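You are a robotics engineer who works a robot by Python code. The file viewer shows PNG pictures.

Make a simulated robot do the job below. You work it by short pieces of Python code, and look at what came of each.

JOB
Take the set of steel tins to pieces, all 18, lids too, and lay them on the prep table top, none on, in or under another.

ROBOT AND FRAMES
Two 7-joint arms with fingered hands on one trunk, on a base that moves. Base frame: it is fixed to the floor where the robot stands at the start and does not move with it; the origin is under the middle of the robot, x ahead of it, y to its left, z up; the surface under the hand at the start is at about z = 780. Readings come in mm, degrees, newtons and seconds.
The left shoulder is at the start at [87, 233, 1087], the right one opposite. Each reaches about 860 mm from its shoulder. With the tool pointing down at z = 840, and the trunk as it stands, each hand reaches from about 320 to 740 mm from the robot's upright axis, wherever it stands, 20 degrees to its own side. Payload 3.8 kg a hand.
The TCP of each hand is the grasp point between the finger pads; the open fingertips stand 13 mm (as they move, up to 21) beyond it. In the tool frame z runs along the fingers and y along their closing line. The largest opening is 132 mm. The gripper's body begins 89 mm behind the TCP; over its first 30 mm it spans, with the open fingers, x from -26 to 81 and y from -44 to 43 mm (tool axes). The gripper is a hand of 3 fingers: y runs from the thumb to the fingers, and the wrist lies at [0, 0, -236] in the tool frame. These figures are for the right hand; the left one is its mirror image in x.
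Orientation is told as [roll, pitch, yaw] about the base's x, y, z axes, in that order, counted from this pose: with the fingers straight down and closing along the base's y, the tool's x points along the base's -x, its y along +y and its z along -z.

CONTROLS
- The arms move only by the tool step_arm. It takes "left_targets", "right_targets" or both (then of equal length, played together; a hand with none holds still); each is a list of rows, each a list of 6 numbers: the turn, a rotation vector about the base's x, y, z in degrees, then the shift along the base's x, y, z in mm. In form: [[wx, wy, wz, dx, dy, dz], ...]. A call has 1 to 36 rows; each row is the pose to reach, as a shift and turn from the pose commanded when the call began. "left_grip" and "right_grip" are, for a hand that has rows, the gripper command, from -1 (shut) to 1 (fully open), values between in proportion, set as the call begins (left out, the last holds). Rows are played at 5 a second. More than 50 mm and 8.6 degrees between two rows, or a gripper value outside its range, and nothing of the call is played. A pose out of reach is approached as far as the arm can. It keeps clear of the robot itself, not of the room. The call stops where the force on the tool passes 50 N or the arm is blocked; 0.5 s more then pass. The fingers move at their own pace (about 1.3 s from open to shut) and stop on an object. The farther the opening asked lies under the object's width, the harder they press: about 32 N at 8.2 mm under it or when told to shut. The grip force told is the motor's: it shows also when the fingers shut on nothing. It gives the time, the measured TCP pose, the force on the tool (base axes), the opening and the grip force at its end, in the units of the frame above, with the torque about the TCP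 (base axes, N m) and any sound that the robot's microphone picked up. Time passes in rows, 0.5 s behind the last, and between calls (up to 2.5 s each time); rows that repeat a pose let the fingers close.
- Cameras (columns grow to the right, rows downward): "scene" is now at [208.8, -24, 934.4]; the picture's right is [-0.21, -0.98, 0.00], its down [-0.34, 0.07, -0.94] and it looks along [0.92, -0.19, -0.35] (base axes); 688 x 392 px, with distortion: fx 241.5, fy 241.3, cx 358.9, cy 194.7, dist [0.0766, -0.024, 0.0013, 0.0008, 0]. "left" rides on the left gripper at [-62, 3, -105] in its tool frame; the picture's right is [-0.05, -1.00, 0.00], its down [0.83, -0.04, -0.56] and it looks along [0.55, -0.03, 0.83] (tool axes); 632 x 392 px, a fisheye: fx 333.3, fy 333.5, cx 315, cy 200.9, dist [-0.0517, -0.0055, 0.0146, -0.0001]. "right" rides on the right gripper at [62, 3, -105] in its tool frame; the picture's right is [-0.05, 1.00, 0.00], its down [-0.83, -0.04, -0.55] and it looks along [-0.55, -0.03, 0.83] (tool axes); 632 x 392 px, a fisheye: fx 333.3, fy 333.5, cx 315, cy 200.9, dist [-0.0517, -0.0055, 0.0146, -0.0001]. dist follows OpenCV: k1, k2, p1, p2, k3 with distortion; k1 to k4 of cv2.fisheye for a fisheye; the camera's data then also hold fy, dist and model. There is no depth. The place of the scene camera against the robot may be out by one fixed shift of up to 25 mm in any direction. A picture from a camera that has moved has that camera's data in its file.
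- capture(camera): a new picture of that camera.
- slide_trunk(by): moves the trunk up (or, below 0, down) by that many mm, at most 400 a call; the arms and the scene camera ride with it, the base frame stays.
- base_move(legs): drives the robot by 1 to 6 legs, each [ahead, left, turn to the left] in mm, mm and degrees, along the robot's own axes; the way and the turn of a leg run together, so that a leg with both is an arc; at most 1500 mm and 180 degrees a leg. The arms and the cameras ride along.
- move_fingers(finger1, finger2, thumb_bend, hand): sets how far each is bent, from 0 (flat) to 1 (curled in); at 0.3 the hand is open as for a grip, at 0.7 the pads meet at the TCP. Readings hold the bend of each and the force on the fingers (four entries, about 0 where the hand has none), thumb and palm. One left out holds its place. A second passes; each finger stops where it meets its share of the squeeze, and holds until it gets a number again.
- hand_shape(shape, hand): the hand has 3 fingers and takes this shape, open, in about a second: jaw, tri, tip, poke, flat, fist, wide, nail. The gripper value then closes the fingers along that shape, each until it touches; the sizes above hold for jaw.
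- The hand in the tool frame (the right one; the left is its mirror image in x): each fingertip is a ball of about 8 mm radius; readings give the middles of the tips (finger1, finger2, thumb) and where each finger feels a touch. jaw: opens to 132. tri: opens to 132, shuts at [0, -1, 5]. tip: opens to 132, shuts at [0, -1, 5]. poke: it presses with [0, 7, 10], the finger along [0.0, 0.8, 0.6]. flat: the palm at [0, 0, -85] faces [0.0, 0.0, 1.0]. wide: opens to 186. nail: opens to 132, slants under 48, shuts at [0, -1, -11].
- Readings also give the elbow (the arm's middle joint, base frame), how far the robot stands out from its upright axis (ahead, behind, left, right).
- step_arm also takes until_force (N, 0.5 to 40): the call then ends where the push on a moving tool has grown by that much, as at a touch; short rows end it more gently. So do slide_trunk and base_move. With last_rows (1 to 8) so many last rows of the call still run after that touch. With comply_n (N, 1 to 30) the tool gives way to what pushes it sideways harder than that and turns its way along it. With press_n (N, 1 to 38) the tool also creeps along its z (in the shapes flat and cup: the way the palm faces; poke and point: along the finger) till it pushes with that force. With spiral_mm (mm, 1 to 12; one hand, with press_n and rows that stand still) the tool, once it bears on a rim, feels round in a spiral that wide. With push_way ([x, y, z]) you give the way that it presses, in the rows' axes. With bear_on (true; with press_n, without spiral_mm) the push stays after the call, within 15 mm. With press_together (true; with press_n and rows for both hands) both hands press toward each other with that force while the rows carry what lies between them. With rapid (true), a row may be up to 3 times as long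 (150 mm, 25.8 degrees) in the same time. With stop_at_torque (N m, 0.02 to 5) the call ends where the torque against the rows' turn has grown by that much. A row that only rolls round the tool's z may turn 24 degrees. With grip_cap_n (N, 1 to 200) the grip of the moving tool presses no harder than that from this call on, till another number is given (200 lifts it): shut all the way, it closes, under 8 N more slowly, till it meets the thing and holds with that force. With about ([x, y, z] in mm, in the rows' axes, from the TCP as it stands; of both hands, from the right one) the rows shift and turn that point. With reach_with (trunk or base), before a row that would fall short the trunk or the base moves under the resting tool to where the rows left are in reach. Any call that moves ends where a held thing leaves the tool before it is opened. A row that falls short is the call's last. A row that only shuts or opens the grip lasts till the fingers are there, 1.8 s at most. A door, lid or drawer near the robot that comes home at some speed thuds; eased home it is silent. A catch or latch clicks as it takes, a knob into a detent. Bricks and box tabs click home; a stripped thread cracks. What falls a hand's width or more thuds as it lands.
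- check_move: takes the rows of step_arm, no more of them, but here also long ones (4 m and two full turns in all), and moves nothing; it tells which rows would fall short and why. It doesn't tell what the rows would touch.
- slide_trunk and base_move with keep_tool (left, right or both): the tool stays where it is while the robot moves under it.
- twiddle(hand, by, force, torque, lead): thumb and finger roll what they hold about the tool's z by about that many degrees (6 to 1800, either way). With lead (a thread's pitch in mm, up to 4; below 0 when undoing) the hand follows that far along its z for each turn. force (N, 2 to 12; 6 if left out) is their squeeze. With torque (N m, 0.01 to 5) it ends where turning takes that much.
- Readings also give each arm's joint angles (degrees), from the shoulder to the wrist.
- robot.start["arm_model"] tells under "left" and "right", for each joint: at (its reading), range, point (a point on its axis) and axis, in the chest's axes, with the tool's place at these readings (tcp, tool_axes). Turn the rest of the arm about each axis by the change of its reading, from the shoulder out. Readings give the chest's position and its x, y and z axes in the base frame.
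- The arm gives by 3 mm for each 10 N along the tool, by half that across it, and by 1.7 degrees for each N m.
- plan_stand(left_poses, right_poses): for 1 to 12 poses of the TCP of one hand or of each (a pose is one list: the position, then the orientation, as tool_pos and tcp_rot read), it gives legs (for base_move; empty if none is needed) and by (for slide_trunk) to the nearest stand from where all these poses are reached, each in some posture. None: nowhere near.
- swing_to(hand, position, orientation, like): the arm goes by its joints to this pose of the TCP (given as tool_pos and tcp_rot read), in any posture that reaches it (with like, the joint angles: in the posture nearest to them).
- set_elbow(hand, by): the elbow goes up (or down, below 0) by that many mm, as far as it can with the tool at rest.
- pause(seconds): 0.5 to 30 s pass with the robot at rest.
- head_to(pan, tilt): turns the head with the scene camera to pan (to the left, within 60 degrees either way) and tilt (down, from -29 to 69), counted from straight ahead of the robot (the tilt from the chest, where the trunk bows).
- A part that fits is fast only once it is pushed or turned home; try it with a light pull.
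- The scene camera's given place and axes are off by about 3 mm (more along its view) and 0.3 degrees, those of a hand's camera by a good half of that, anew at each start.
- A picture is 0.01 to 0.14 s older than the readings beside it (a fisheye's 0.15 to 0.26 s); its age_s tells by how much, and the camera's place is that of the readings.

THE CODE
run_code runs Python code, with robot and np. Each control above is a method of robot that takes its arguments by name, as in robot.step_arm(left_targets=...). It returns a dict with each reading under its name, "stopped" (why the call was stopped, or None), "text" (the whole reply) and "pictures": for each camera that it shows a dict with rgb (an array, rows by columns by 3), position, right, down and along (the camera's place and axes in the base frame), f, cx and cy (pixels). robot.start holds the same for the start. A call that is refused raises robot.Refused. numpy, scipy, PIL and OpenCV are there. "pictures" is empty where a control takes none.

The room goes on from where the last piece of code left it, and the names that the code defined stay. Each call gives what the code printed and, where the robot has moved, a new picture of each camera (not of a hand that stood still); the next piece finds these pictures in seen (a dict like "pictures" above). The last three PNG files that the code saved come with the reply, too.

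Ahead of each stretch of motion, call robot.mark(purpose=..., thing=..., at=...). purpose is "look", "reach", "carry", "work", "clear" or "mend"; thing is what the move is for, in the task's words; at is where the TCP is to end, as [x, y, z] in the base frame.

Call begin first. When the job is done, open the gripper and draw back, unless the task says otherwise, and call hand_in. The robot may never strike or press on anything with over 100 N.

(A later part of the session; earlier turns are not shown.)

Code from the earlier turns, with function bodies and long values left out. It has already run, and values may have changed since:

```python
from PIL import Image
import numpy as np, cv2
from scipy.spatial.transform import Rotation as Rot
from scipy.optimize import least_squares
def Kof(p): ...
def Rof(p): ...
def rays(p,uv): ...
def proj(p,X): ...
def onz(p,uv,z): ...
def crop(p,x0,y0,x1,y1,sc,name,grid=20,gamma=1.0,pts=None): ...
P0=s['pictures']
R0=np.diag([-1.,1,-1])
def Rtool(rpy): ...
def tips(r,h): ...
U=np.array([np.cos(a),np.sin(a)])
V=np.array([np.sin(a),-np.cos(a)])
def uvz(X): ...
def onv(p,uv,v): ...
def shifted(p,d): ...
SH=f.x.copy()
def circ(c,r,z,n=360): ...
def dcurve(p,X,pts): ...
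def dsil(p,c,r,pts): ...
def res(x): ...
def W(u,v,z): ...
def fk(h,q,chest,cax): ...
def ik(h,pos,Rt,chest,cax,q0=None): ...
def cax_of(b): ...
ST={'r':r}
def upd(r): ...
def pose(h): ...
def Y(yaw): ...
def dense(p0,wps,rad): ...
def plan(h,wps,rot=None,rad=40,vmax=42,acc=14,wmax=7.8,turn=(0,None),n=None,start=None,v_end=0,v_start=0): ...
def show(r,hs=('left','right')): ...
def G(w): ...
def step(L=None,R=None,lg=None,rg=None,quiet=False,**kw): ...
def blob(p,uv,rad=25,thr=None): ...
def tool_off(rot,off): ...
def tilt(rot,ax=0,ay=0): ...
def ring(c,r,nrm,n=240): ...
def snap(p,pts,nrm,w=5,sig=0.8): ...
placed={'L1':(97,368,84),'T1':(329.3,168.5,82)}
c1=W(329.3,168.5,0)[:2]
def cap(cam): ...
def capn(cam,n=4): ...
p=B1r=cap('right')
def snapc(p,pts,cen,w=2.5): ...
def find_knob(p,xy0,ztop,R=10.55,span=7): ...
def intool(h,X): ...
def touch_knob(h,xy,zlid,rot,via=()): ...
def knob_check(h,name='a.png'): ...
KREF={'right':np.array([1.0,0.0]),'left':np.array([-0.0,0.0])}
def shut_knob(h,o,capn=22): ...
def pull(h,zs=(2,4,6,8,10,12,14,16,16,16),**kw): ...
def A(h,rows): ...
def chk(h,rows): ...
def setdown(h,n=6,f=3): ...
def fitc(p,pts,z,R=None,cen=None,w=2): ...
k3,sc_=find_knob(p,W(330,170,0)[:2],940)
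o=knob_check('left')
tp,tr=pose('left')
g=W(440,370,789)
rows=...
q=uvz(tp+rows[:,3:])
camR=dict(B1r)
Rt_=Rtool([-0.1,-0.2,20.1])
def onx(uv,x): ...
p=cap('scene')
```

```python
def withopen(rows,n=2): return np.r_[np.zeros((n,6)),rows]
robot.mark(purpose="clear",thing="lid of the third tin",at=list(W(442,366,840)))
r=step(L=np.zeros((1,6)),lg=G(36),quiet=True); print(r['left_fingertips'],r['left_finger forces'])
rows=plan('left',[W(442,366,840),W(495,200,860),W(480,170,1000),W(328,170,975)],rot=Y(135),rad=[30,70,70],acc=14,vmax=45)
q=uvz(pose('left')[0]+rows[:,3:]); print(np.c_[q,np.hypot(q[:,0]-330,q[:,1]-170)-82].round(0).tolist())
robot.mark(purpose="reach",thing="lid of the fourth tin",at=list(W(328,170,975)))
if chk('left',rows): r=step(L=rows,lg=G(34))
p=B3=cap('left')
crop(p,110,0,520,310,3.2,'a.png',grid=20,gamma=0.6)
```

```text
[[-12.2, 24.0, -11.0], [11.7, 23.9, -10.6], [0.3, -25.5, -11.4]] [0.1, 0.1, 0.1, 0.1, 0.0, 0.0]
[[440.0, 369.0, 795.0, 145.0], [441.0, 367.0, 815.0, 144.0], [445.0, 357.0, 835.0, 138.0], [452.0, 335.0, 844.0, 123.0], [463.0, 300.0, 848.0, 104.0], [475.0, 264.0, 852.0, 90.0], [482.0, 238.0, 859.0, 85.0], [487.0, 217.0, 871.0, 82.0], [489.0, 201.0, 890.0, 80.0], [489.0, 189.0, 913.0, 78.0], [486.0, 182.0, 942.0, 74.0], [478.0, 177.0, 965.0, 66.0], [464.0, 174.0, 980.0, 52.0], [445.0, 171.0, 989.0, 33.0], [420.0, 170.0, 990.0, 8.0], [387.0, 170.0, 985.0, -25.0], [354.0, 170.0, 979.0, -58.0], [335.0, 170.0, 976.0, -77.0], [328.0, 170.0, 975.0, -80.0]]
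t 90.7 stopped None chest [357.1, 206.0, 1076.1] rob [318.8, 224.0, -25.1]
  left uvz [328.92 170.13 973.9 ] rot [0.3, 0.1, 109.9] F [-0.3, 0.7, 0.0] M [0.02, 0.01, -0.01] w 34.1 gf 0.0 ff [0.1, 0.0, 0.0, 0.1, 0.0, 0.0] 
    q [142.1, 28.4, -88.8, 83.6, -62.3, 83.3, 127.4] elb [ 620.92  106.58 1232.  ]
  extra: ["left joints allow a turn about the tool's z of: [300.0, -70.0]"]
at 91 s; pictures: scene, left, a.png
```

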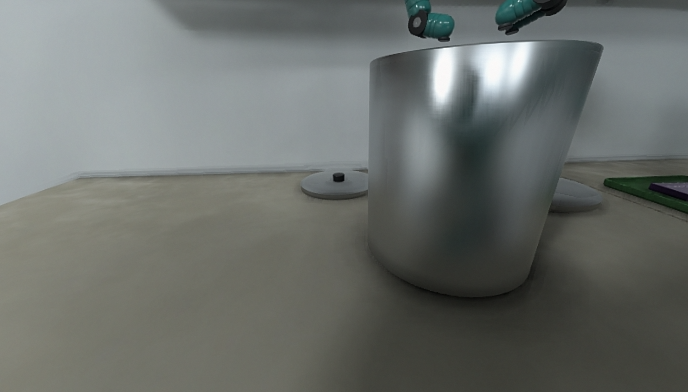

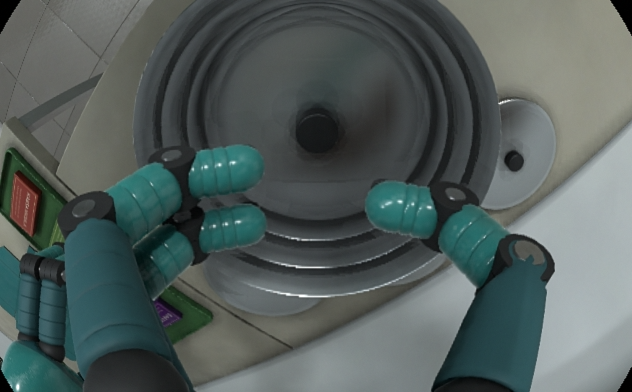

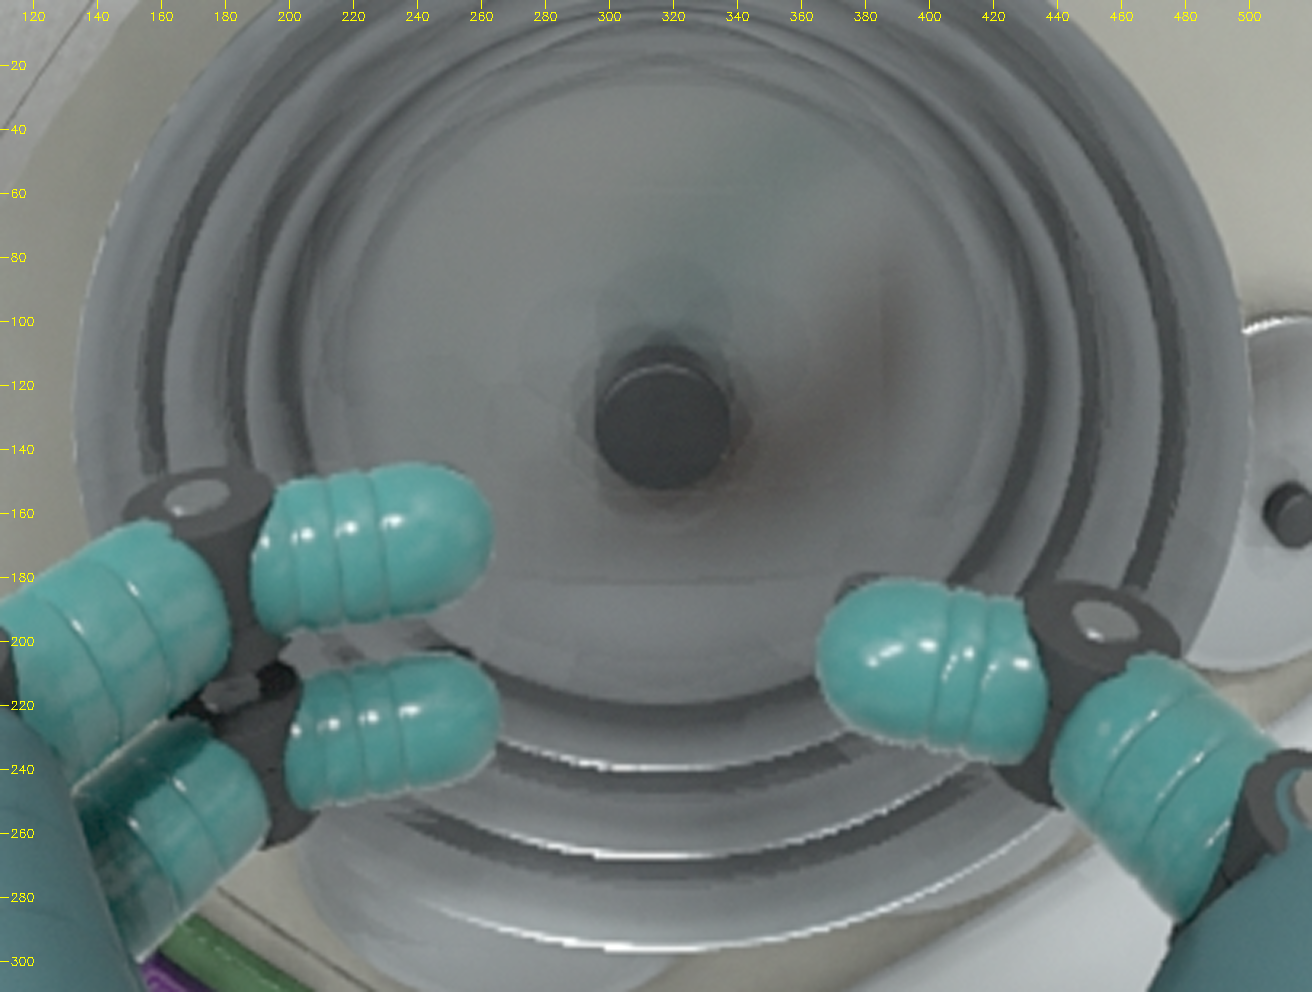

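```python
print('rim1'); fitc(p,[(133,130),(145,65),(175,15),(315,297),(250,286),(400,280),(501,130),(488,70),(450,12)],959,R=82,w=0)
print('rim2'); fitc(p,[(161,130),(173,70),(210,20),(315,268),(260,258),(380,254),(472.5,130),(458,65),(420,13)],942,w=0)
print('rim3'); fitc(p,[(187,130),(198,75),(240,24),(315,241),(275,234),(360,233),(447,130),(432,70),(390,22)],927,w=0)
print('lid4'); fitc(p,[(204.5,125),(216,75),(260,29),(315,220),(275,213),(355,213),(429,125),(415,72),(370,27)],913,w=0)
print('knob'); fitc(p,[(295.2,132.5),(338,132.5),(316.5,152.6),(316.5,112.5)],925,R=10.55,w=0)
k4,sc_=find_knob(p,W(328,170,0)[:2],925); print(uvz(np.r_[k4,925]),sc_)
robot.mark(purpose="reach",thing="lid of the fourth tin",at=[*k4,912])
r=touch_knob('left',k4,913,Y(135))
o=knob_check('left')
```

```text
rim1
  uvz [327.69 170.96 958.64] R 82.0 res 0.76
rim2
  uvz [328.06 171.23 942.  ] R 74.8 res 0.71
rim3
  uvz [327.57 171.54 927.  ] R 66.5 res 0.65
lid4
  uvz [326.78 172.22 913.  ] R 60.8 res 0.68
knob
  uvz [328.78 170.17 927.04] R 10.6 res 0.22
[[327.43 171.15 925.  ]] 0.17968709224247895
t 93.2 stopped stopped in row 4 (left hand): the force on the tool changed by as much as was asked; the commanded pose now lies on the row's line, as far along as the tool got chest [357.1, 206.0, 1076.1] rob [318.9, 223.9, -25.1]
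  left uvz [326.03 171.04 913.3 ] rot [0.3, 0.1, 109.9] F [0.2, -0.1, 0.8] M [0.02, -0.01, 0.01] w 33.8 gf 0.0 ff [0.1, 0.1, 0.0, 0.1, 0.3, 0.0] 
    q [137.4, 26.7, -91.9, 86.3, -67.0, 77.4, 129.6] elb [ 614.45  118.97 1202.4 ]
  extra: ["left joints allow a turn about the tool's z of: [300.0, -70.0]", "stopped in row 4 (left hand): the force on the tool changed by as much as was asked; the commanded pose now lies on the row's line, as far along as the tool got"]
knob in tool [ -3.1   -1.27 -14.01] score 0.17069946423093946 px [[322.6  199.61]]
at 93 s; pictures: scene, left, a.png
```

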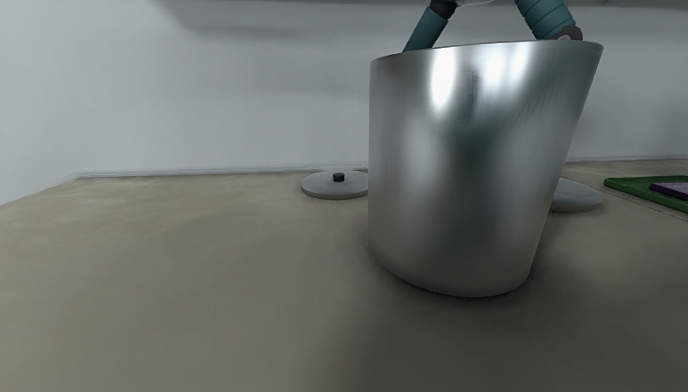

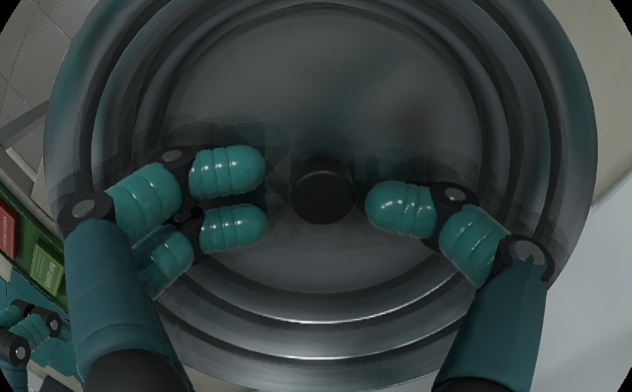

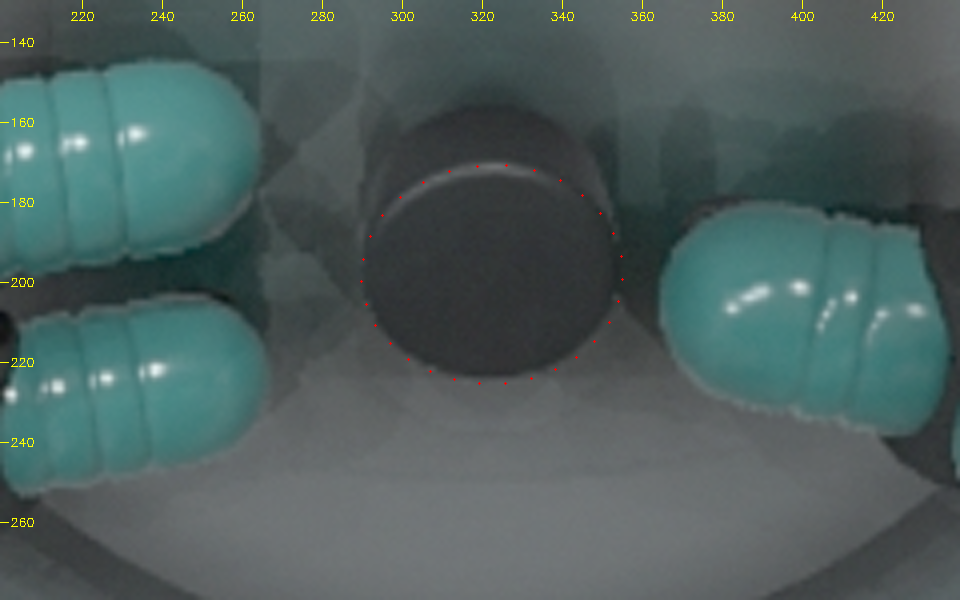

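```python
def knob_check(h,name='a.png'):
    p=cap(h); tp,tr=pose(h); zt=p['position'][2]-105+13.5
    k,sc_=find_knob(p,tp[:2],zt); px=proj(p,np.r_[k,zt])[0]; sg=1 if h=='right' else -1
    o=np.array([sg*(205.4-px[1])/2.45,sg*(px[0]-315.5)/3.05]); print('knob off',o,'score',sc_,'px',px)
    crop(p,200,130,440,280,4,name,grid=20,gamma=0.6,pts=proj(p,circ(k,10.55,zt,30))); return o
KREF={'right':np.zeros(2),'left':np.zeros(2)}
o=knob_check('left')
robot.mark(purpose="work",thing="lid of the fourth tin",at=[*k4,929])
r=shut_knob('left',o,24)
r=pull('left')
```

```text
knob off [-2.73 -2.53] score 0.17072084867046716 px [323.21 198.72]
t 95.2 stopped None chest [357.0, 205.9, 1076.1] rob [318.8, 223.9, -25.1]
  left uvz [329.24 171.31 912.3 ] rot [0.2, 0.3, 109.9] F [-0.4, -2.5, 2.7] M [-0.08, 0.22, 0.01] w 11.8 gf 23.8 ff [12.3, 12.8, 0.0, 0.0, 21.6, 0.0] 
    q [137.3, 27.3, -92.0, 87.2, -67.3, 77.1, 129.9] elb [ 623.16  117.78 1202.4 ]
  extra: ["left joints allow a turn about the tool's z of: [300.0, -70.0]"]
[[-12.0, 12.8, -11.6], [11.7, 13.5, -10.7], [-0.1, -17.2, -13.2]] [923.88 923.11 925.44]
t 97.3 stopped None chest [357.4, 205.6, 1076.1] rob [318.8, 223.9, -25.1]
  left uvz [330.48 172.05 928.1 ] rot [-0.1, 0.2, 109.9] F [1.3, 0.9, -8.7] M [-0.06, 0.05, -0.04] w 10.5 gf 24.3 ff [11.1, 11.3, 0.0, 0.1, 18.1, 0.1] 
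    q [138.6, 27.6, -91.2, 86.5, -66.2, 78.8, 129.4] elb [ 621.89  115.28 1209.5 ]
  extra: ["left joints allow a turn about the tool's z of: [300.0, -70.0]"]
[[-12.0, 14.2, -10.4], [12.7, 12.9, -10.5], [0.2, -16.7, -12.0]]
at 97 s; pictures: scene, left, a.png
```

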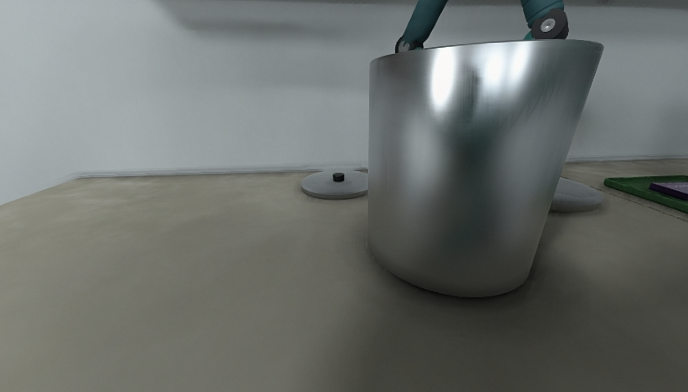

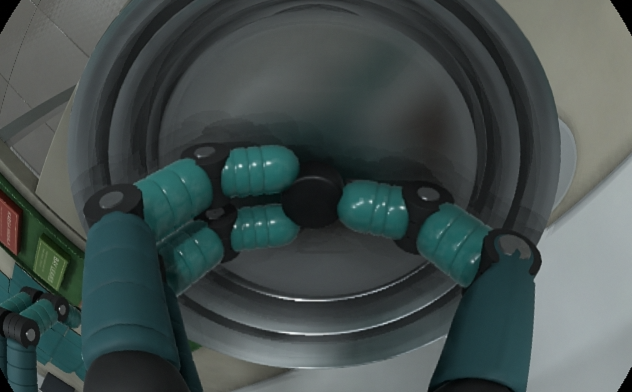

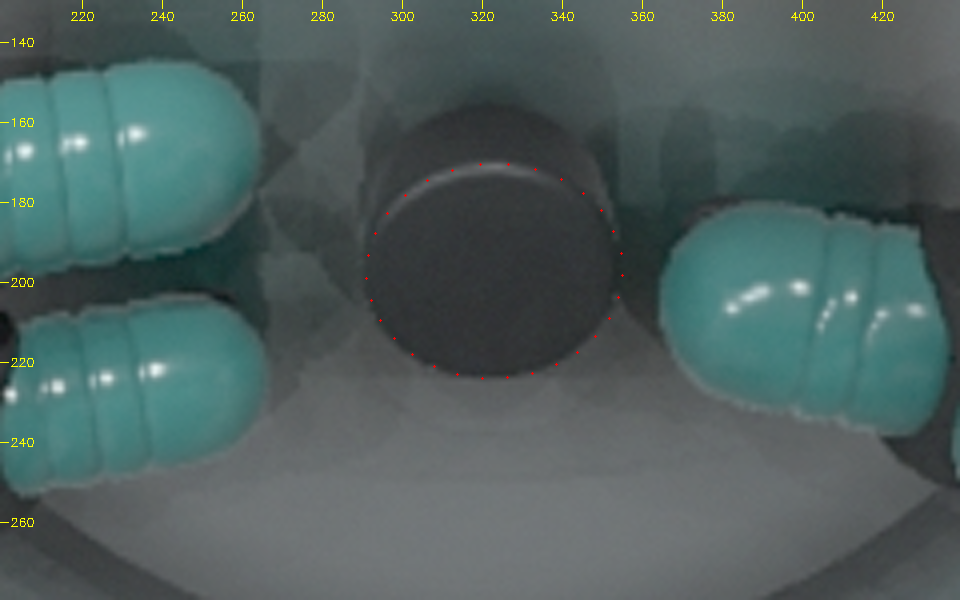

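```python
pa=seen['left']
r=upd(robot.pause(seconds=1.0)); show(r,['left']); print(r['left_fingertips'])
pb=cap('left')
a=crop(pa,250,140,390,260,5,'a.png',grid=20,gamma=0.55); b=crop(pb,250,140,390,260,5,'b.png',grid=20,gamma=0.55)
Image.fromarray(np.hstack([a,b])).save('a.png')
d=np.abs(pa['rgb'].astype(int)-pb['rgb'].astype(int)).max(2); Image.fromarray(np.clip(d*6,0,255).astype(np.uint8)).resize((1264,784)).save('b.png')
```

```text
t 98.3 stopped None chest [357.5, 205.7, 1076.1] rob [318.8, 223.9, -25.1]
  left uvz [330.61 172.1  927.7 ] rot [-0.2, 0.2, 109.9] F [0.1, 0.0, -8.5] M [0.01, 0.03, 0.02] w 10.5 gf 23.6 ff [11.3, 11.6, 0.1, 0.0, 18.9, 0.0] 
    q [138.5, 27.6, -91.2, 86.5, -66.3, 78.8, 129.4] elb [ 621.89  115.28 1209.5 ]
[[-12.0, 14.2, -10.4], [12.7, 12.9, -10.5], [0.2, -16.7, -12.0]]
at 98 s; pictures: scene, a.png, b.png
```

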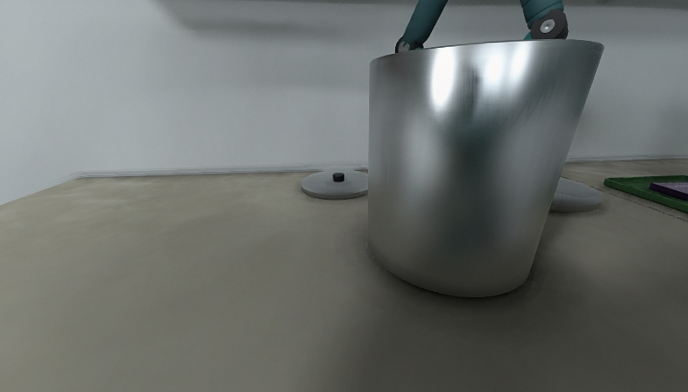

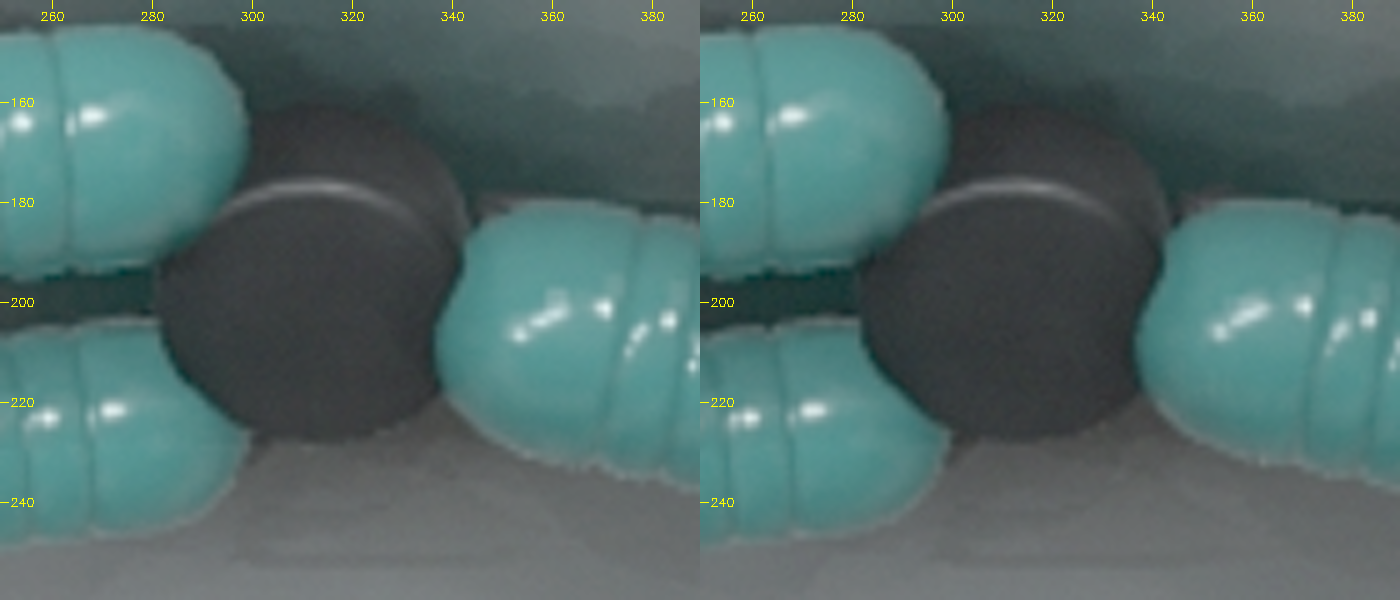

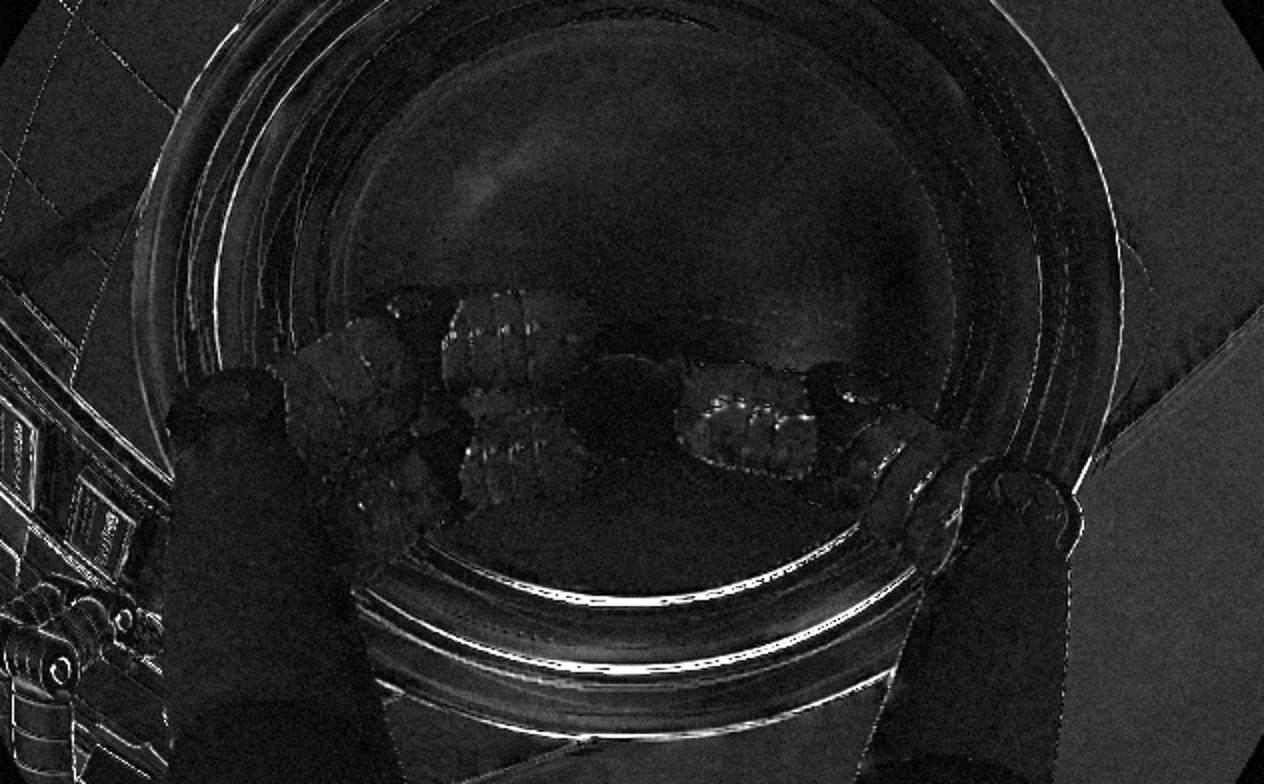

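```python
def side(az,pitch):
    # tool z horizontal toward heading az (0 = +v, -90 = -u i.e. right), pitched down; camera on top (left hand)
    return Y(180+az)*Rot.from_euler('y',90-pitch,degrees=True)
rs=side(-90,15); M=rs.as_matrix()@R0; print('tool z (u,v,z)',M[:2,2]@U,M[:2,2]@V,M[2,2],'tool x z',M[2,0])
def chestnow(): r=ST['r']; return np.array(r['chest position']),r['chest axes']
def tryik(h,pos,rot,q0):
    ch,cx=chestnow(); q,e=ik(h,pos,rot.as_matrix()@R0,ch,cx,q0); pts=fk(h,q,ch,cx)[2]
    print(h,uvz(pos)[0],'err %.1f'%e,'q',q.round(0),'elb',uvz(pts[3])[0].round(0),'wr',uvz(pts[5])[0].round(0)); return q
q=ST['r']['left_joint angles']
q=tryik('left',W(330,170,1108),Y(135),q)
q=tryik('left',W(530,170,1108),Y(135),q)
q=tryik('left',W(530,170,910),Y(135),q)
q=tryik('left',W(620,170,930),side(-75,55),q)
for az in (-90,-75,-60):
    for z in (850,805): qq=tryik('left',W(530,170,z),side(az,18),q)
for u,v in ((865,390),(715,400),(580,400),(860,250),(745,270)):
    for az in (0,-30): qq=tryik('left',W(u,v,840),side(az,18),qq)
q=ST['r']['right_joint angles']
for z in (1040,910,825): q=tryik('right',W(530,170,z),Y(90),q)
```

```text
tool z (u,v,z) -0.9659258262890683 8.486110067584143e-17 -0.25881904510252074 tool x z 0.9659258262890683
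left [ 330.  170. 1108.] err 0.0 q [152.  27. -83.  68. -55.  99. 121.] elb [ 606.   75. 1281.] wr [ 330.  170. 1344.]
left [ 530.  170. 1108.] err 0.0 q [148.  62. -82.  98. -55. 101. 116.] elb [ 796.   53. 1272.] wr [ 530.  170. 1344.]
left [530. 170. 910.] err 0.0 q [130.  62. -90. 116. -74.  79. 124.] elb [ 813.   87. 1194.] wr [ 530.  170. 1146.]
left [620. 170. 930.] err 0.0 q [118. 101. -89. 127. -60.  49.  58.] elb [ 961.  -74. 1169.] wr [ 751.  135. 1124.]
left [530. 170. 850.] err 0.0 q [ 64.  80. -57. 112. -23.  38.  -5.] elb [ 952.  -33. 1018.] wr [755. 170. 923.]
left [530. 170. 805.] err 0.0 q [ 59.  75. -55. 108. -26.  39.  -8.] elb [945. -35. 984.] wr [755. 170. 878.]
left [530. 170. 850.] err 0.0 q [ 48.  81. -43. 124. -38.  20.  12.] elb [ 968.  -74. 1001.] wr [747. 112. 923.]
left [530. 170. 805.] err 0.0 q [ 44.  75. -43. 119. -41.  21.   7.] elb [960. -80. 964.] wr [747. 112. 878.]
left [530. 170. 850.] err 0.0 q [ 87.  89. -96. 136. -68. -19.  47.] elb [ 957.  -33. 1088.] wr [725.  58. 923.]
left [530. 170. 805.] err 0.0 q [ 79.  84. -94. 130. -75. -21.  50.] elb [ 952.  -25. 1054.] wr [725.  58. 878.]
left [865. 390. 840.] err 0.0 q [ 88.  93. -96. 104. -29. -35.  44.] elb [ 962.  -46. 1101.] wr [865. 165. 913.]
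left [865. 390. 840.] err 0.0 q [ 111.   87. -133.   79. -111.  -41.  124.] elb [ 941.  -12. 1125.] wr [977. 195. 913.]
left [715. 400. 840.] err 0.0 q [ 121.   70. -132.  112.  -12.  -59.   49.] elb [ 870.   65. 1144.] wr [715. 175. 913.]
left [715. 400. 840.] err 0.0 q [ 124.   75. -144.   98.  -71.  -38.   89.] elb [ 892.   41. 1155.] wr [827. 205. 913.]
left [580. 400. 840.] err 0.0 q [ 130.   44. -137.  110.    7.  -71.   56.] elb [ 735.  126. 1164.] wr [580. 175. 913.]
left [580. 400. 840.] err 0.0 q [ 129.   57. -144.  105.  -40.  -46.   71.] elb [ 808.   99. 1167.] wr [692. 205. 913.]
left [860. 250. 840.] err 0.0 q [ 123.  107. -147.  127.  -45.  -50.   51.] elb [ 977. -116. 1149.] wr [860.  25. 913.]
left [860. 250. 840.] err 0.0 q [ 123.  109. -147.  105. -115.  -38.  108.] elb [ 980. -129. 1148.] wr [972.  55. 913.]
left [745. 270. 840.] err 0.0 q [ 124.   82. -147.  134.  -26.  -74.   49.] elb [ 917.   13. 1156.] wr [745.  45. 913.]
left [745. 270. 840.] err 0.0 q [ 125.   98. -147.  120.  -77.  -37.   74.] elb [ 961.  -66. 1155.] wr [857.  75. 913.]
right [ 530.  170. 1040.] err 0.0 q [134.  26. -66.  79. -74. 104.  86.] elb [ 246.  119. 1197.] wr [ 530.  170. 1276.]
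right [530. 170. 910.] err 0.0 q [123.  26. -73.  88. -83.  93.  89.] elb [ 233.  137. 1127.] wr [ 530.  170. 1146.]
right [530. 170. 825.] err 0.0 q [116.  24. -78.  89. -90.  86.  90.] elb [ 233.  140. 1081.] wr [ 530.  170. 1061.]
at 98 s; pictures: none, as the robot has not moved
```

```python
S=(530,170)
tp,tr=pose('left'); u0,v0,_=uvz(tp)[0]
g=W(*S,909)
rows=plan('left',[W(329.5,171,1120),W(505,170,1120),W(530,170,1050),g+[0,0,8]],rot=Y(135),rad=[28,50,30],acc=6.5,vmax=32,v_start=11)
print(len(rows)); q=uvz(tp+rows[:,3:]); print(np.c_[q[:,0],q[:,2]-130,np.hypot(q[:,0]-330,q[:,1]-170)-82-62].round(0).tolist())
if len(rows)<=36 and chk('left',rows):
    robot.mark(purpose="carry",thing="fourth tin with the smaller ones in it",at=list(g))
    r=step(L=rows,grip_cap_n=28); print(r['left_fingertips'])
```

```text
26
[[331.0, 811.0, -142.0], [330.0, 831.0, -142.0], [330.0, 857.0, -142.0], [330.0, 887.0, -142.0], [330.0, 918.0, -143.0], [330.0, 944.0, -143.0], [330.0, 965.0, -143.0], [333.0, 979.0, -140.0], [342.0, 987.0, -132.0], [357.0, 990.0, -117.0], [378.0, 990.0, -96.0], [406.0, 990.0, -68.0], [436.0, 990.0, -38.0], [462.0, 990.0, -12.0], [484.0, 986.0, 10.0], [501.0, 978.0, 27.0], [513.0, 965.0, 39.0], [520.0, 947.0, 46.0], [527.0, 923.0, 53.0], [530.0, 894.0, 56.0], [530.0, 863.0, 56.0], [530.0, 835.0, 56.0], [530.0, 814.0, 56.0], [530.0, 799.0, 56.0], [530.0, 790.0, 56.0], [530.0, 787.0, 56.0]]
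t 103.9 stopped None chest [355.9, 205.9, 1078.8] rob [318.8, 223.9, -25.1]
  left uvz [529.46 169.08 915.7 ] rot [0.2, 0.0, 110.3] F [-0.1, 0.8, -9.4] M [-0.03, 0.04, 0.0] w 10.4 gf 28.1 ff [13.6, 13.3, 0.1, 0.0, 22.1, 0.0] 
    q [129.2, 61.6, -89.5, 115.2, -73.3, 79.7, 124.1] elb [ 812.82   86.05 1194.8 ]
  extra: ["left joints allow a turn about the tool's z of: [300.0, -50.0]"]
[[-12.3, 13.2, -10.5], [12.7, 12.9, -10.5], [0.2, -16.7, -12.0]]
at 104 s; pictures: scene, left
```

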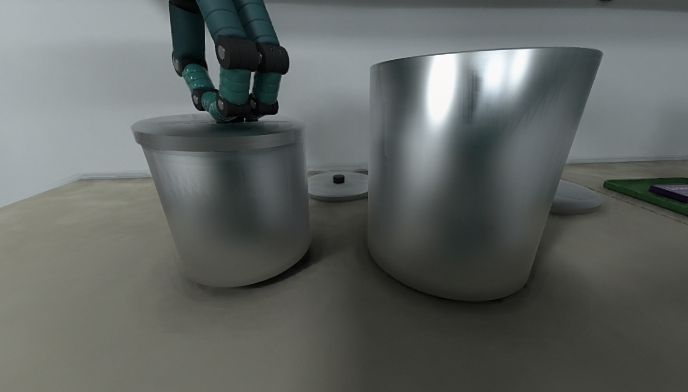

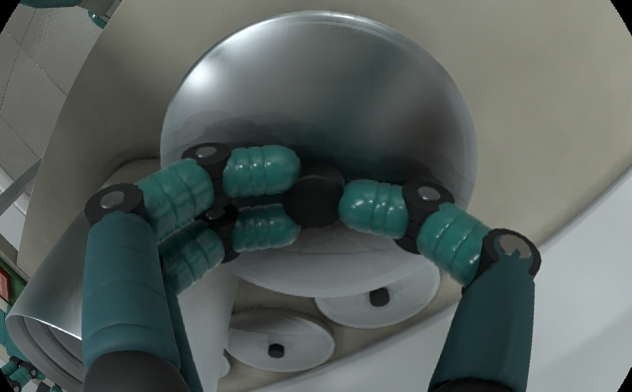

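```python
r=setdown('left',n=8,f=8)
if r['left_contact_force'][2]>-4:
    robot.mark(purpose="clear",thing="fourth tin",at=list(r['left_tool_pos']))
    r=step(L=np.zeros((1,6)),lg=G(36)); print(r['left_fingertips'])
```

```text
t 106.0 stopped stopped in row 7 (left hand): the force on the tool changed by as much as was asked; the commanded pose now lies on the row's line, as far along as the tool got chest [357.5, 206.6, 1074.0] rob [318.8, 223.9, -25.1]
  left uvz [529.93 170.08 906.8 ] rot [0.3, -0.1, 110.3] F [0.1, -0.7, -8.2] M [0.01, 0.07, 0.01] w 10.9 gf 28.0 ff [14.6, 14.3, 0.1, 0.0, 23.6, 0.1] 
    q [130.3, 61.7, -91.2, 115.5, -73.4, 78.4, 124.1] elb [ 808.84   87.69 1194.2 ]
  extra: ["left joints allow a turn about the tool's z of: [300.0, -50.0]", "stopped in row 7 (left hand): the force on the tool changed by as much as was asked; the commanded pose now lies on the row's line, as far along as the tool got"]
at 106 s; pictures: scene, left
```

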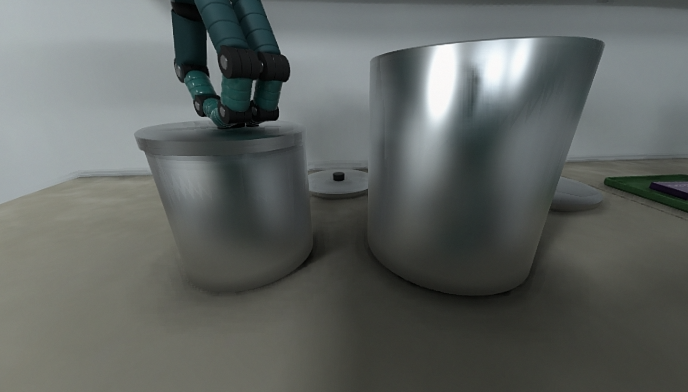

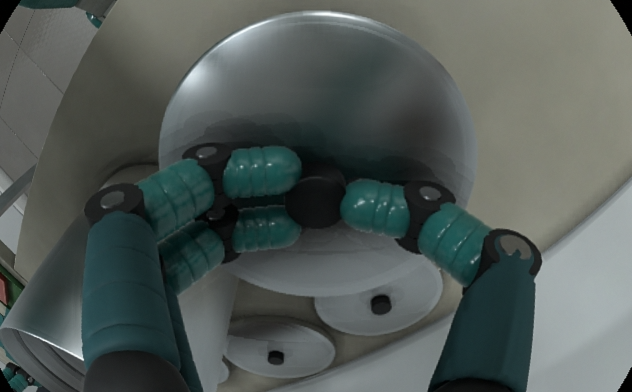

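```python
r=step(L=np.array([[0,0,0,0,0,-z] for z in (2,3.5,4)],float))
if r['left_contact_force'][2]>-4:
    robot.mark(purpose="clear",thing="fourth tin",at=list(r['left_tool_pos']))
    r=step(L=np.zeros((1,6)),lg=G(36)); print(r['left_fingertips'])
p=B4=cap('scene'); pl=cap('left')
crop(p,110,90,340,310,4.5,'a.png',grid=20,gamma=0.7)
```

```text
t 107.0 stopped None chest [357.3, 206.6, 1074.1] rob [318.9, 223.9, -25.1]
  left uvz [529.67 169.76 904.3 ] rot [0.5, 0.1, 110.2] F [1.7, -0.2, -0.3] M [-0.03, 0.15, 0.02] w 11.1 gf 28.0 ff [15.2, 15.0, 0.0, 0.0, 27.6, 0.0] 
    q [130.1, 61.7, -91.2, 115.6, -73.6, 78.2, 124.2] elb [ 813.05   87.49 1194.2 ]
  extra: ["left joints allow a turn about the tool's z of: [300.0, -50.0]"]
t 109.3 stopped None chest [357.1, 206.6, 1074.1] rob [318.8, 223.9, -25.1]
  left uvz [529.91 169.09 904.7 ] rot [0.4, -0.1, 110.2] F [-0.3, 0.3, -0.3] M [0.02, 0.0, 0.02] w 35.5 gf 0.1 ff [0.0, 0.0, 0.0, 0.0, 0.0, 0.0] 
    q [130.1, 61.7, -91.1, 115.6, -73.5, 78.4, 124.1] elb [ 813.05   87.49 1194.2 ]
  extra: ["left joints allow a turn about the tool's z of: [300.0, -50.0]"]
[[-11.8, 26.0, -10.6], [11.4, 26.0, -10.3], [0.2, -26.9, -11.5]]
at 109 s; pictures: scene, left, a.png
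```

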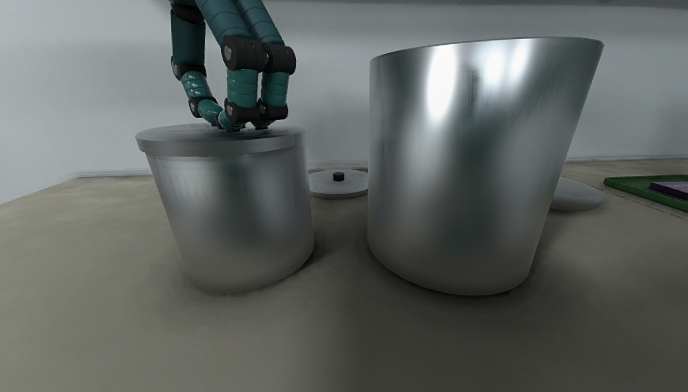

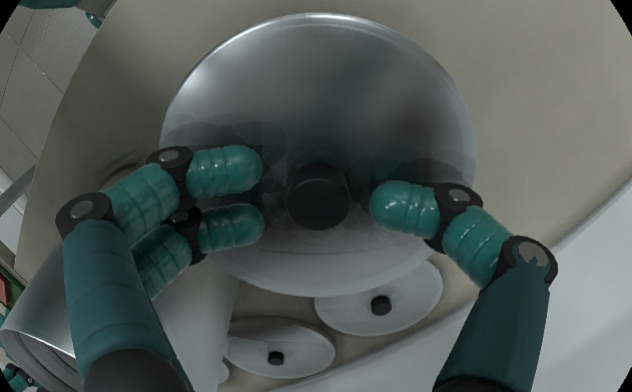

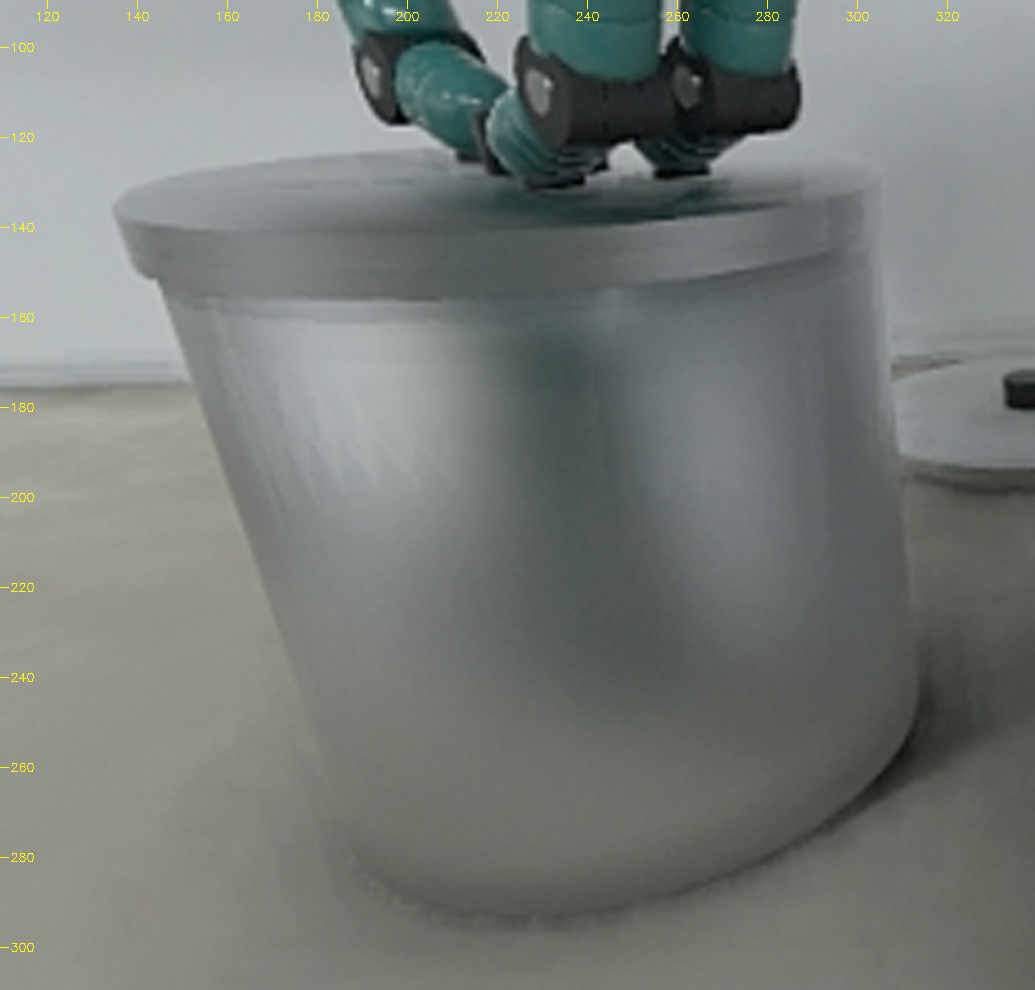

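```python
SH2=Rot.from_euler('z',-25.2,degrees=True).apply(SH)
def scn(p=None):
    return shifted(cap('scene') if p is None else p,SH2)
ps=scn(B4)
print(uvz(ps['position']), proj(ps,tips(ST['r'],'left')))
c4=W(529.7,169.7,0)[:2]
def res(x):
    c=x[:2]
    return np.r_[dsil(ps,c,x[2],[(148.5,160),(165,207),(178,245),(307.5,175),(311,220)]),dsil(ps,c,x[3],[(136.5,142),(305.3,135)]),
      dcurve(ps,circ(c,x[2]-1,x[5]),[(230,294),(280,281),(305,261)]),dcurve(ps,circ(c,x[3],x[4]),[(200,141),(160,140.3),(280,134.5),(190,123.5)]),dcurve(ps,circ(c,x[3],x[6]),[(200,156),(160,154.5)]),0.3*(c-c4)]
f=least_squares(res,np.r_[c4,59,61,905,780,895]); print(uvz([[*f.x[:2],0]]),f.x[2:],f.fun)
def res(x):
    c=x[:2]
    return np.r_[dsil(ps,c,x[2],[(370.5,70),(368,200),(601,48),(563,160)]),dcurve(ps,circ(c,x[2]-1,780),[(465,295)]),dcurve(ps,circ(c,x[2],x[3]),[(540,37.5),(450,43)])]
f=least_squares(res,np.r_[c1,82,959]); print(uvz([[*f.x[:2],0]]),f.x[2:],f.fun)
p=pl
print('lid4'); fitc(p,[(160.5,140),(180,75),(240,25),(320,13),(400,30),(460,85),(477,150),(315,296),(260,284),(380,280)],905.5,w=3)
```

```text
[[438.36 -49.61 932.09]] [[221.08 119.46]
 [252.64 118.25]
 [207.93 113.95]]
[[525.19 171.46   0.  ]] [ 57.24  59.66 905.71 781.95 896.26] [-0.   -0.29 -0.63  0.66  0.41  0.43 -0.62 -0.01  0.34 -0.48  0.44  0.59 -0.72  0.57  0.09 -0.09 -0.09 -1.45]
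[[326.64 177.82   0.  ]] [ 80.92 959.05] [-0.13  0.11 -0.    0.03  0.    0.17 -0.18]
lid4
  uvz [529.12 168.98 905.5 ] R 61.4 res 1.28
at 109 s; pictures: none, as the robot has not moved
```

```python
rs=side(-90,18); zs=(rs.as_matrix()@R0)[:,2]
gL=W(529.5,170,845)
Lr=plan('left',[W(532,170,945),W(640,170,945),gL-zs*115],rot=rs,rad=[30,50],turn=(1,None),acc=12,vmax=40)
Rw=plan('right',[W(160,150,1010),W(440,165,1010),W(530,170,965)],rot=Y(90),rad=[60,60],acc=12,vmax=40)
n=max(len(Lr),len(Rw)); print(len(Lr),len(Rw))
print(uvz(pose('left')[0]+Lr[:,3:]).round(0).tolist()); print(uvz(pose('right')[0]+Rw[:,3:]).round(0).tolist())
robot.mark(purpose="reach",thing="fourth tin and its lid",at=list(gL))
if chk('left',Lr) and chk('right',Rw):
    r=step(L=Lr,R=Rw,lg=G(100),rg=G(34))
    if r['stopped'] is None:
        r=upd(robot.hand_shape(shape='jaw',hand='left')); print(r['left_fingertips'])
```

```text
15 17
[[530.0, 169.0, 910.0], [532.0, 170.0, 925.0], [538.0, 170.0, 936.0], [548.0, 170.0, 943.0], [561.0, 170.0, 945.0], [575.0, 170.0, 945.0], [588.0, 170.0, 945.0], [602.0, 170.0, 944.0], [614.0, 170.0, 941.0], [625.0, 170.0, 935.0], [633.0, 170.0, 925.0], [638.0, 170.0, 913.0], [639.0, 170.0, 899.0], [639.0, 170.0, 886.0], [639.0, 170.0, 881.0]]
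[[121.0, 140.0, 934.0], [128.0, 142.0, 948.0], [141.0, 145.0, 970.0], [157.0, 148.0, 989.0], [177.0, 150.0, 1001.0], [200.0, 152.0, 1008.0], [230.0, 154.0, 1010.0], [267.0, 156.0, 1010.0], [304.0, 158.0, 1010.0], [342.0, 160.0, 1010.0], [380.0, 162.0, 1010.0], [417.0, 164.0, 1007.0], [453.0, 166.0, 999.0], [487.0, 168.0, 986.0], [511.0, 169.0, 975.0], [525.0, 170.0, 967.0], [530.0, 170.0, 965.0]]
right hand would fall short: row 14, 15, 16, 17 (row 14: the arm would meet the other arm; short by 30.0 mm and 3.0 degrees; the last pose is in reach with the trunk moved by -200.0 mm; with reach_with the robot looks for a place from which the rows are in reach)
right fingertips at the last pose, as now bent (base frame): [[732.0, 126.0, 976.0], [742.0, 148.0, 976.0], [785.0, 115.0, 977.0]]
at 109 s; pictures: scene
```

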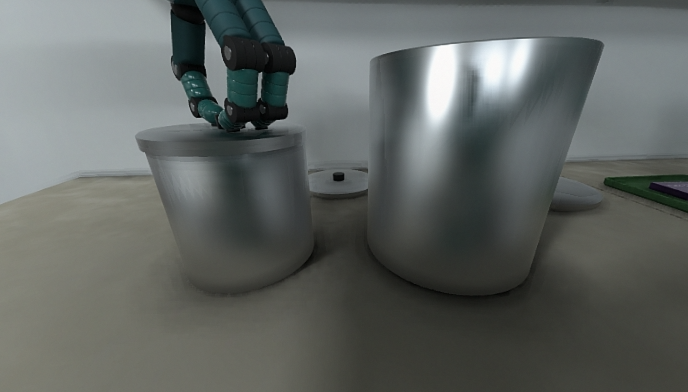

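```python
def pad(L,R):
    n=max(len(L),len(R)); return np.r_[L,np.repeat(L[-1:],n-len(L),0)],np.r_[R,np.repeat(R[-1:],n-len(R),0)]
def chk2(L,R):
    L,R=pad(L,R); t=robot.check_move(left_targets=L.tolist(),right_targets=R.tolist())['text']; ok=t.startswith('every row')
    if not ok: print(t)
    return ok
if chk2(Lr,Rw):
    r=step(L=Lr,R=Rw,lg=G(100),rg=G(34))
    if r['stopped'] is None:
        r=upd(robot.hand_shape(shape='jaw',hand='left')); print(r['left_fingertips'])
```

```text
t 113.1 stopped None chest [355.2, 207.1, 1077.7] rob [318.8, 223.9, -25.1]
  left uvz [639.96 169.19 876.5 ] rot [-0.1, 72.1, 65.1] F [-0.5, 1.1, 0.7] M [0.03, 0.03, -0.01] w 100.9 gf 0.1 ff [0.0, 0.0, 0.1, 0.0, 0.0, 0.1] 
    q [84.2, 95.4, -85.8, 105.6, 0.7, 54.5, -27.2] elb [ 969.95  -60.16 1108.6 ]
  right uvz [531.52 170.88 963.2 ] rot [0.0, 0.0, 64.9] F [0.7, -0.2, 0.4] M [-0.02, -0.01, 0.01] w 35.0 gf 0.0 ff [0.1, 0.0, 0.1, 0.0, 0.1, 0.0] 
    q [128.3, 26.3, -71.5, 84.8, -77.6, 95.7, 87.6] elb [ 237.62  128.63 1163.  ]
  extra: ["left joints allow a turn about the tool's z of: [150.0, -210.0]", "right joints allow a turn about the tool's z of: [110.0, -260.0]"]
[[-11.7, 74.0, 4.9], [12.2, 73.8, 4.8], [-0.1, -74.9, 3.5]]
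at 114 s; pictures: scene, right, left
```

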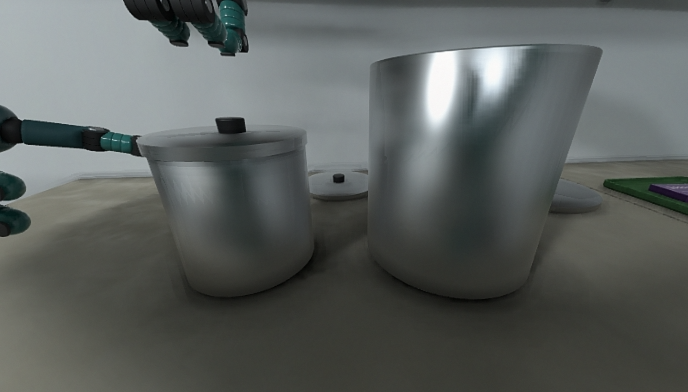

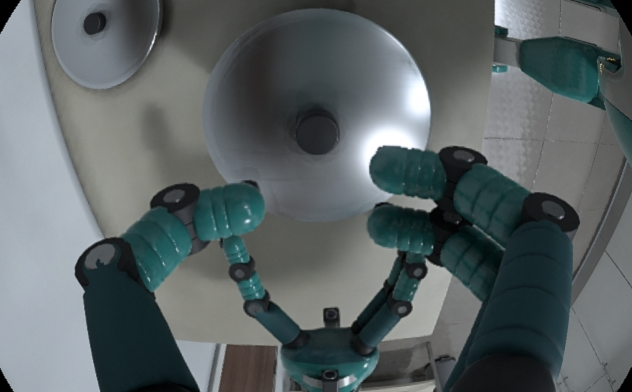

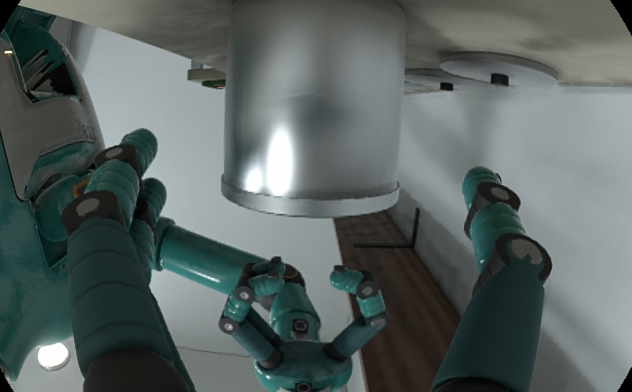

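```python
p=cap('left')
f=least_squares(lambda x:np.r_[dsil(p,x[:2],x[2],[(228.5,40),(224,165),(405,45),(398.5,165)]),0.5*(uvz([[*x[:2],0]])[0,0]-530)],np.r_[c4,58]); print(uvz([[*f.x[:2],0]]),f.x[2],f.fun)
cL=f.x[:2]
pr=cap('right'); k4,sc_=find_knob(pr,c4,917.5); print(uvz(np.r_[k4,917.5]),sc_)
gL=np.r_[cL,853]
Lr=plan('left',[gL],rot=rs,acc=10,vmax=30)
gR=np.r_[k4,905.5-1.5+5]-tool_off(Y(90),[0,-1,0])
Rw=plan('right',[gR],rot=Y(90),acc=6,vmax=30,n=len(Lr))
robot.mark(purpose="reach",thing="fourth tin and its lid",at=list(gL))
if chk2(Lr,Rw):
    r=step(L=Lr,R=Rw)
    if r['stopped'] is None:
        r=step(L=np.zeros((1,6)),lg=-1,grip_cap_n=25); print(r['left_fingertips'])
```

```text
[[530.   169.35   0.  ]] 59.5618257331487 [ 0.11 -0.11 -0.4   0.4  -0.  ]
[[529.74 168.36 917.5 ]] 0.19020977162200398
t 115.9 stopped None chest [356.0, 206.6, 1077.2] rob [318.8, 224.0, -25.1]
  left uvz [527.26 169.56 855.4 ] rot [-0.1, 72.0, 65.1] F [0.4, -0.1, 0.2] M [0.01, 0.03, 0.0] w 131.1 gf 0.1 ff [0.0, 0.0, 0.0, 0.0, 0.0, 0.0] 
    q [87.4, 83.6, -86.9, 113.0, -0.2, 35.2, -24.9] elb [ 938.94   -8.84 1076.7 ]
  right uvz [530.15 167.   910.5 ] rot [0.0, -0.2, 64.9] F [0.4, -0.2, -0.1] M [0.01, 0.04, 0.01] w 35.0 gf 0.1 ff [0.0, 0.0, 0.0, 0.1, 0.1, 0.0] 
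    q [123.9, 26.1, -74.4, 88.6, -81.7, 91.4, 89.6] elb [ 234.41  134.76 1137.4 ]
  extra: ["left joints allow a turn about the tool's z of: [200.0, -230.0]", "right joints allow a turn about the tool's z of: [80.0, -260.0]"]
t 117.4 stopped None chest [356.0, 206.5, 1077.2] rob [318.8, 223.9, -25.1]
  left uvz [527.08 169.64 855.1 ] rot [0.0, 72.0, 65.2] F [0.5, -1.7, -0.4] M [0.01, 0.04, -0.07] w 112.8 gf 25.2 ff [13.2, 13.8, 0.0, 0.0, 27.1, 0.1] 
    q [87.4, 83.6, -86.9, 112.9, -0.2, 35.3, -24.9] elb [ 938.94   -8.84 1076.7 ]
  extra: ["left joints allow a turn about the tool's z of: [200.0, -230.0]"]
[[-11.5, 64.5, 4.7], [11.8, 63.0, 6.3], [-0.3, -65.3, 4.4]]
at 117 s; pictures: scene, right, left
```

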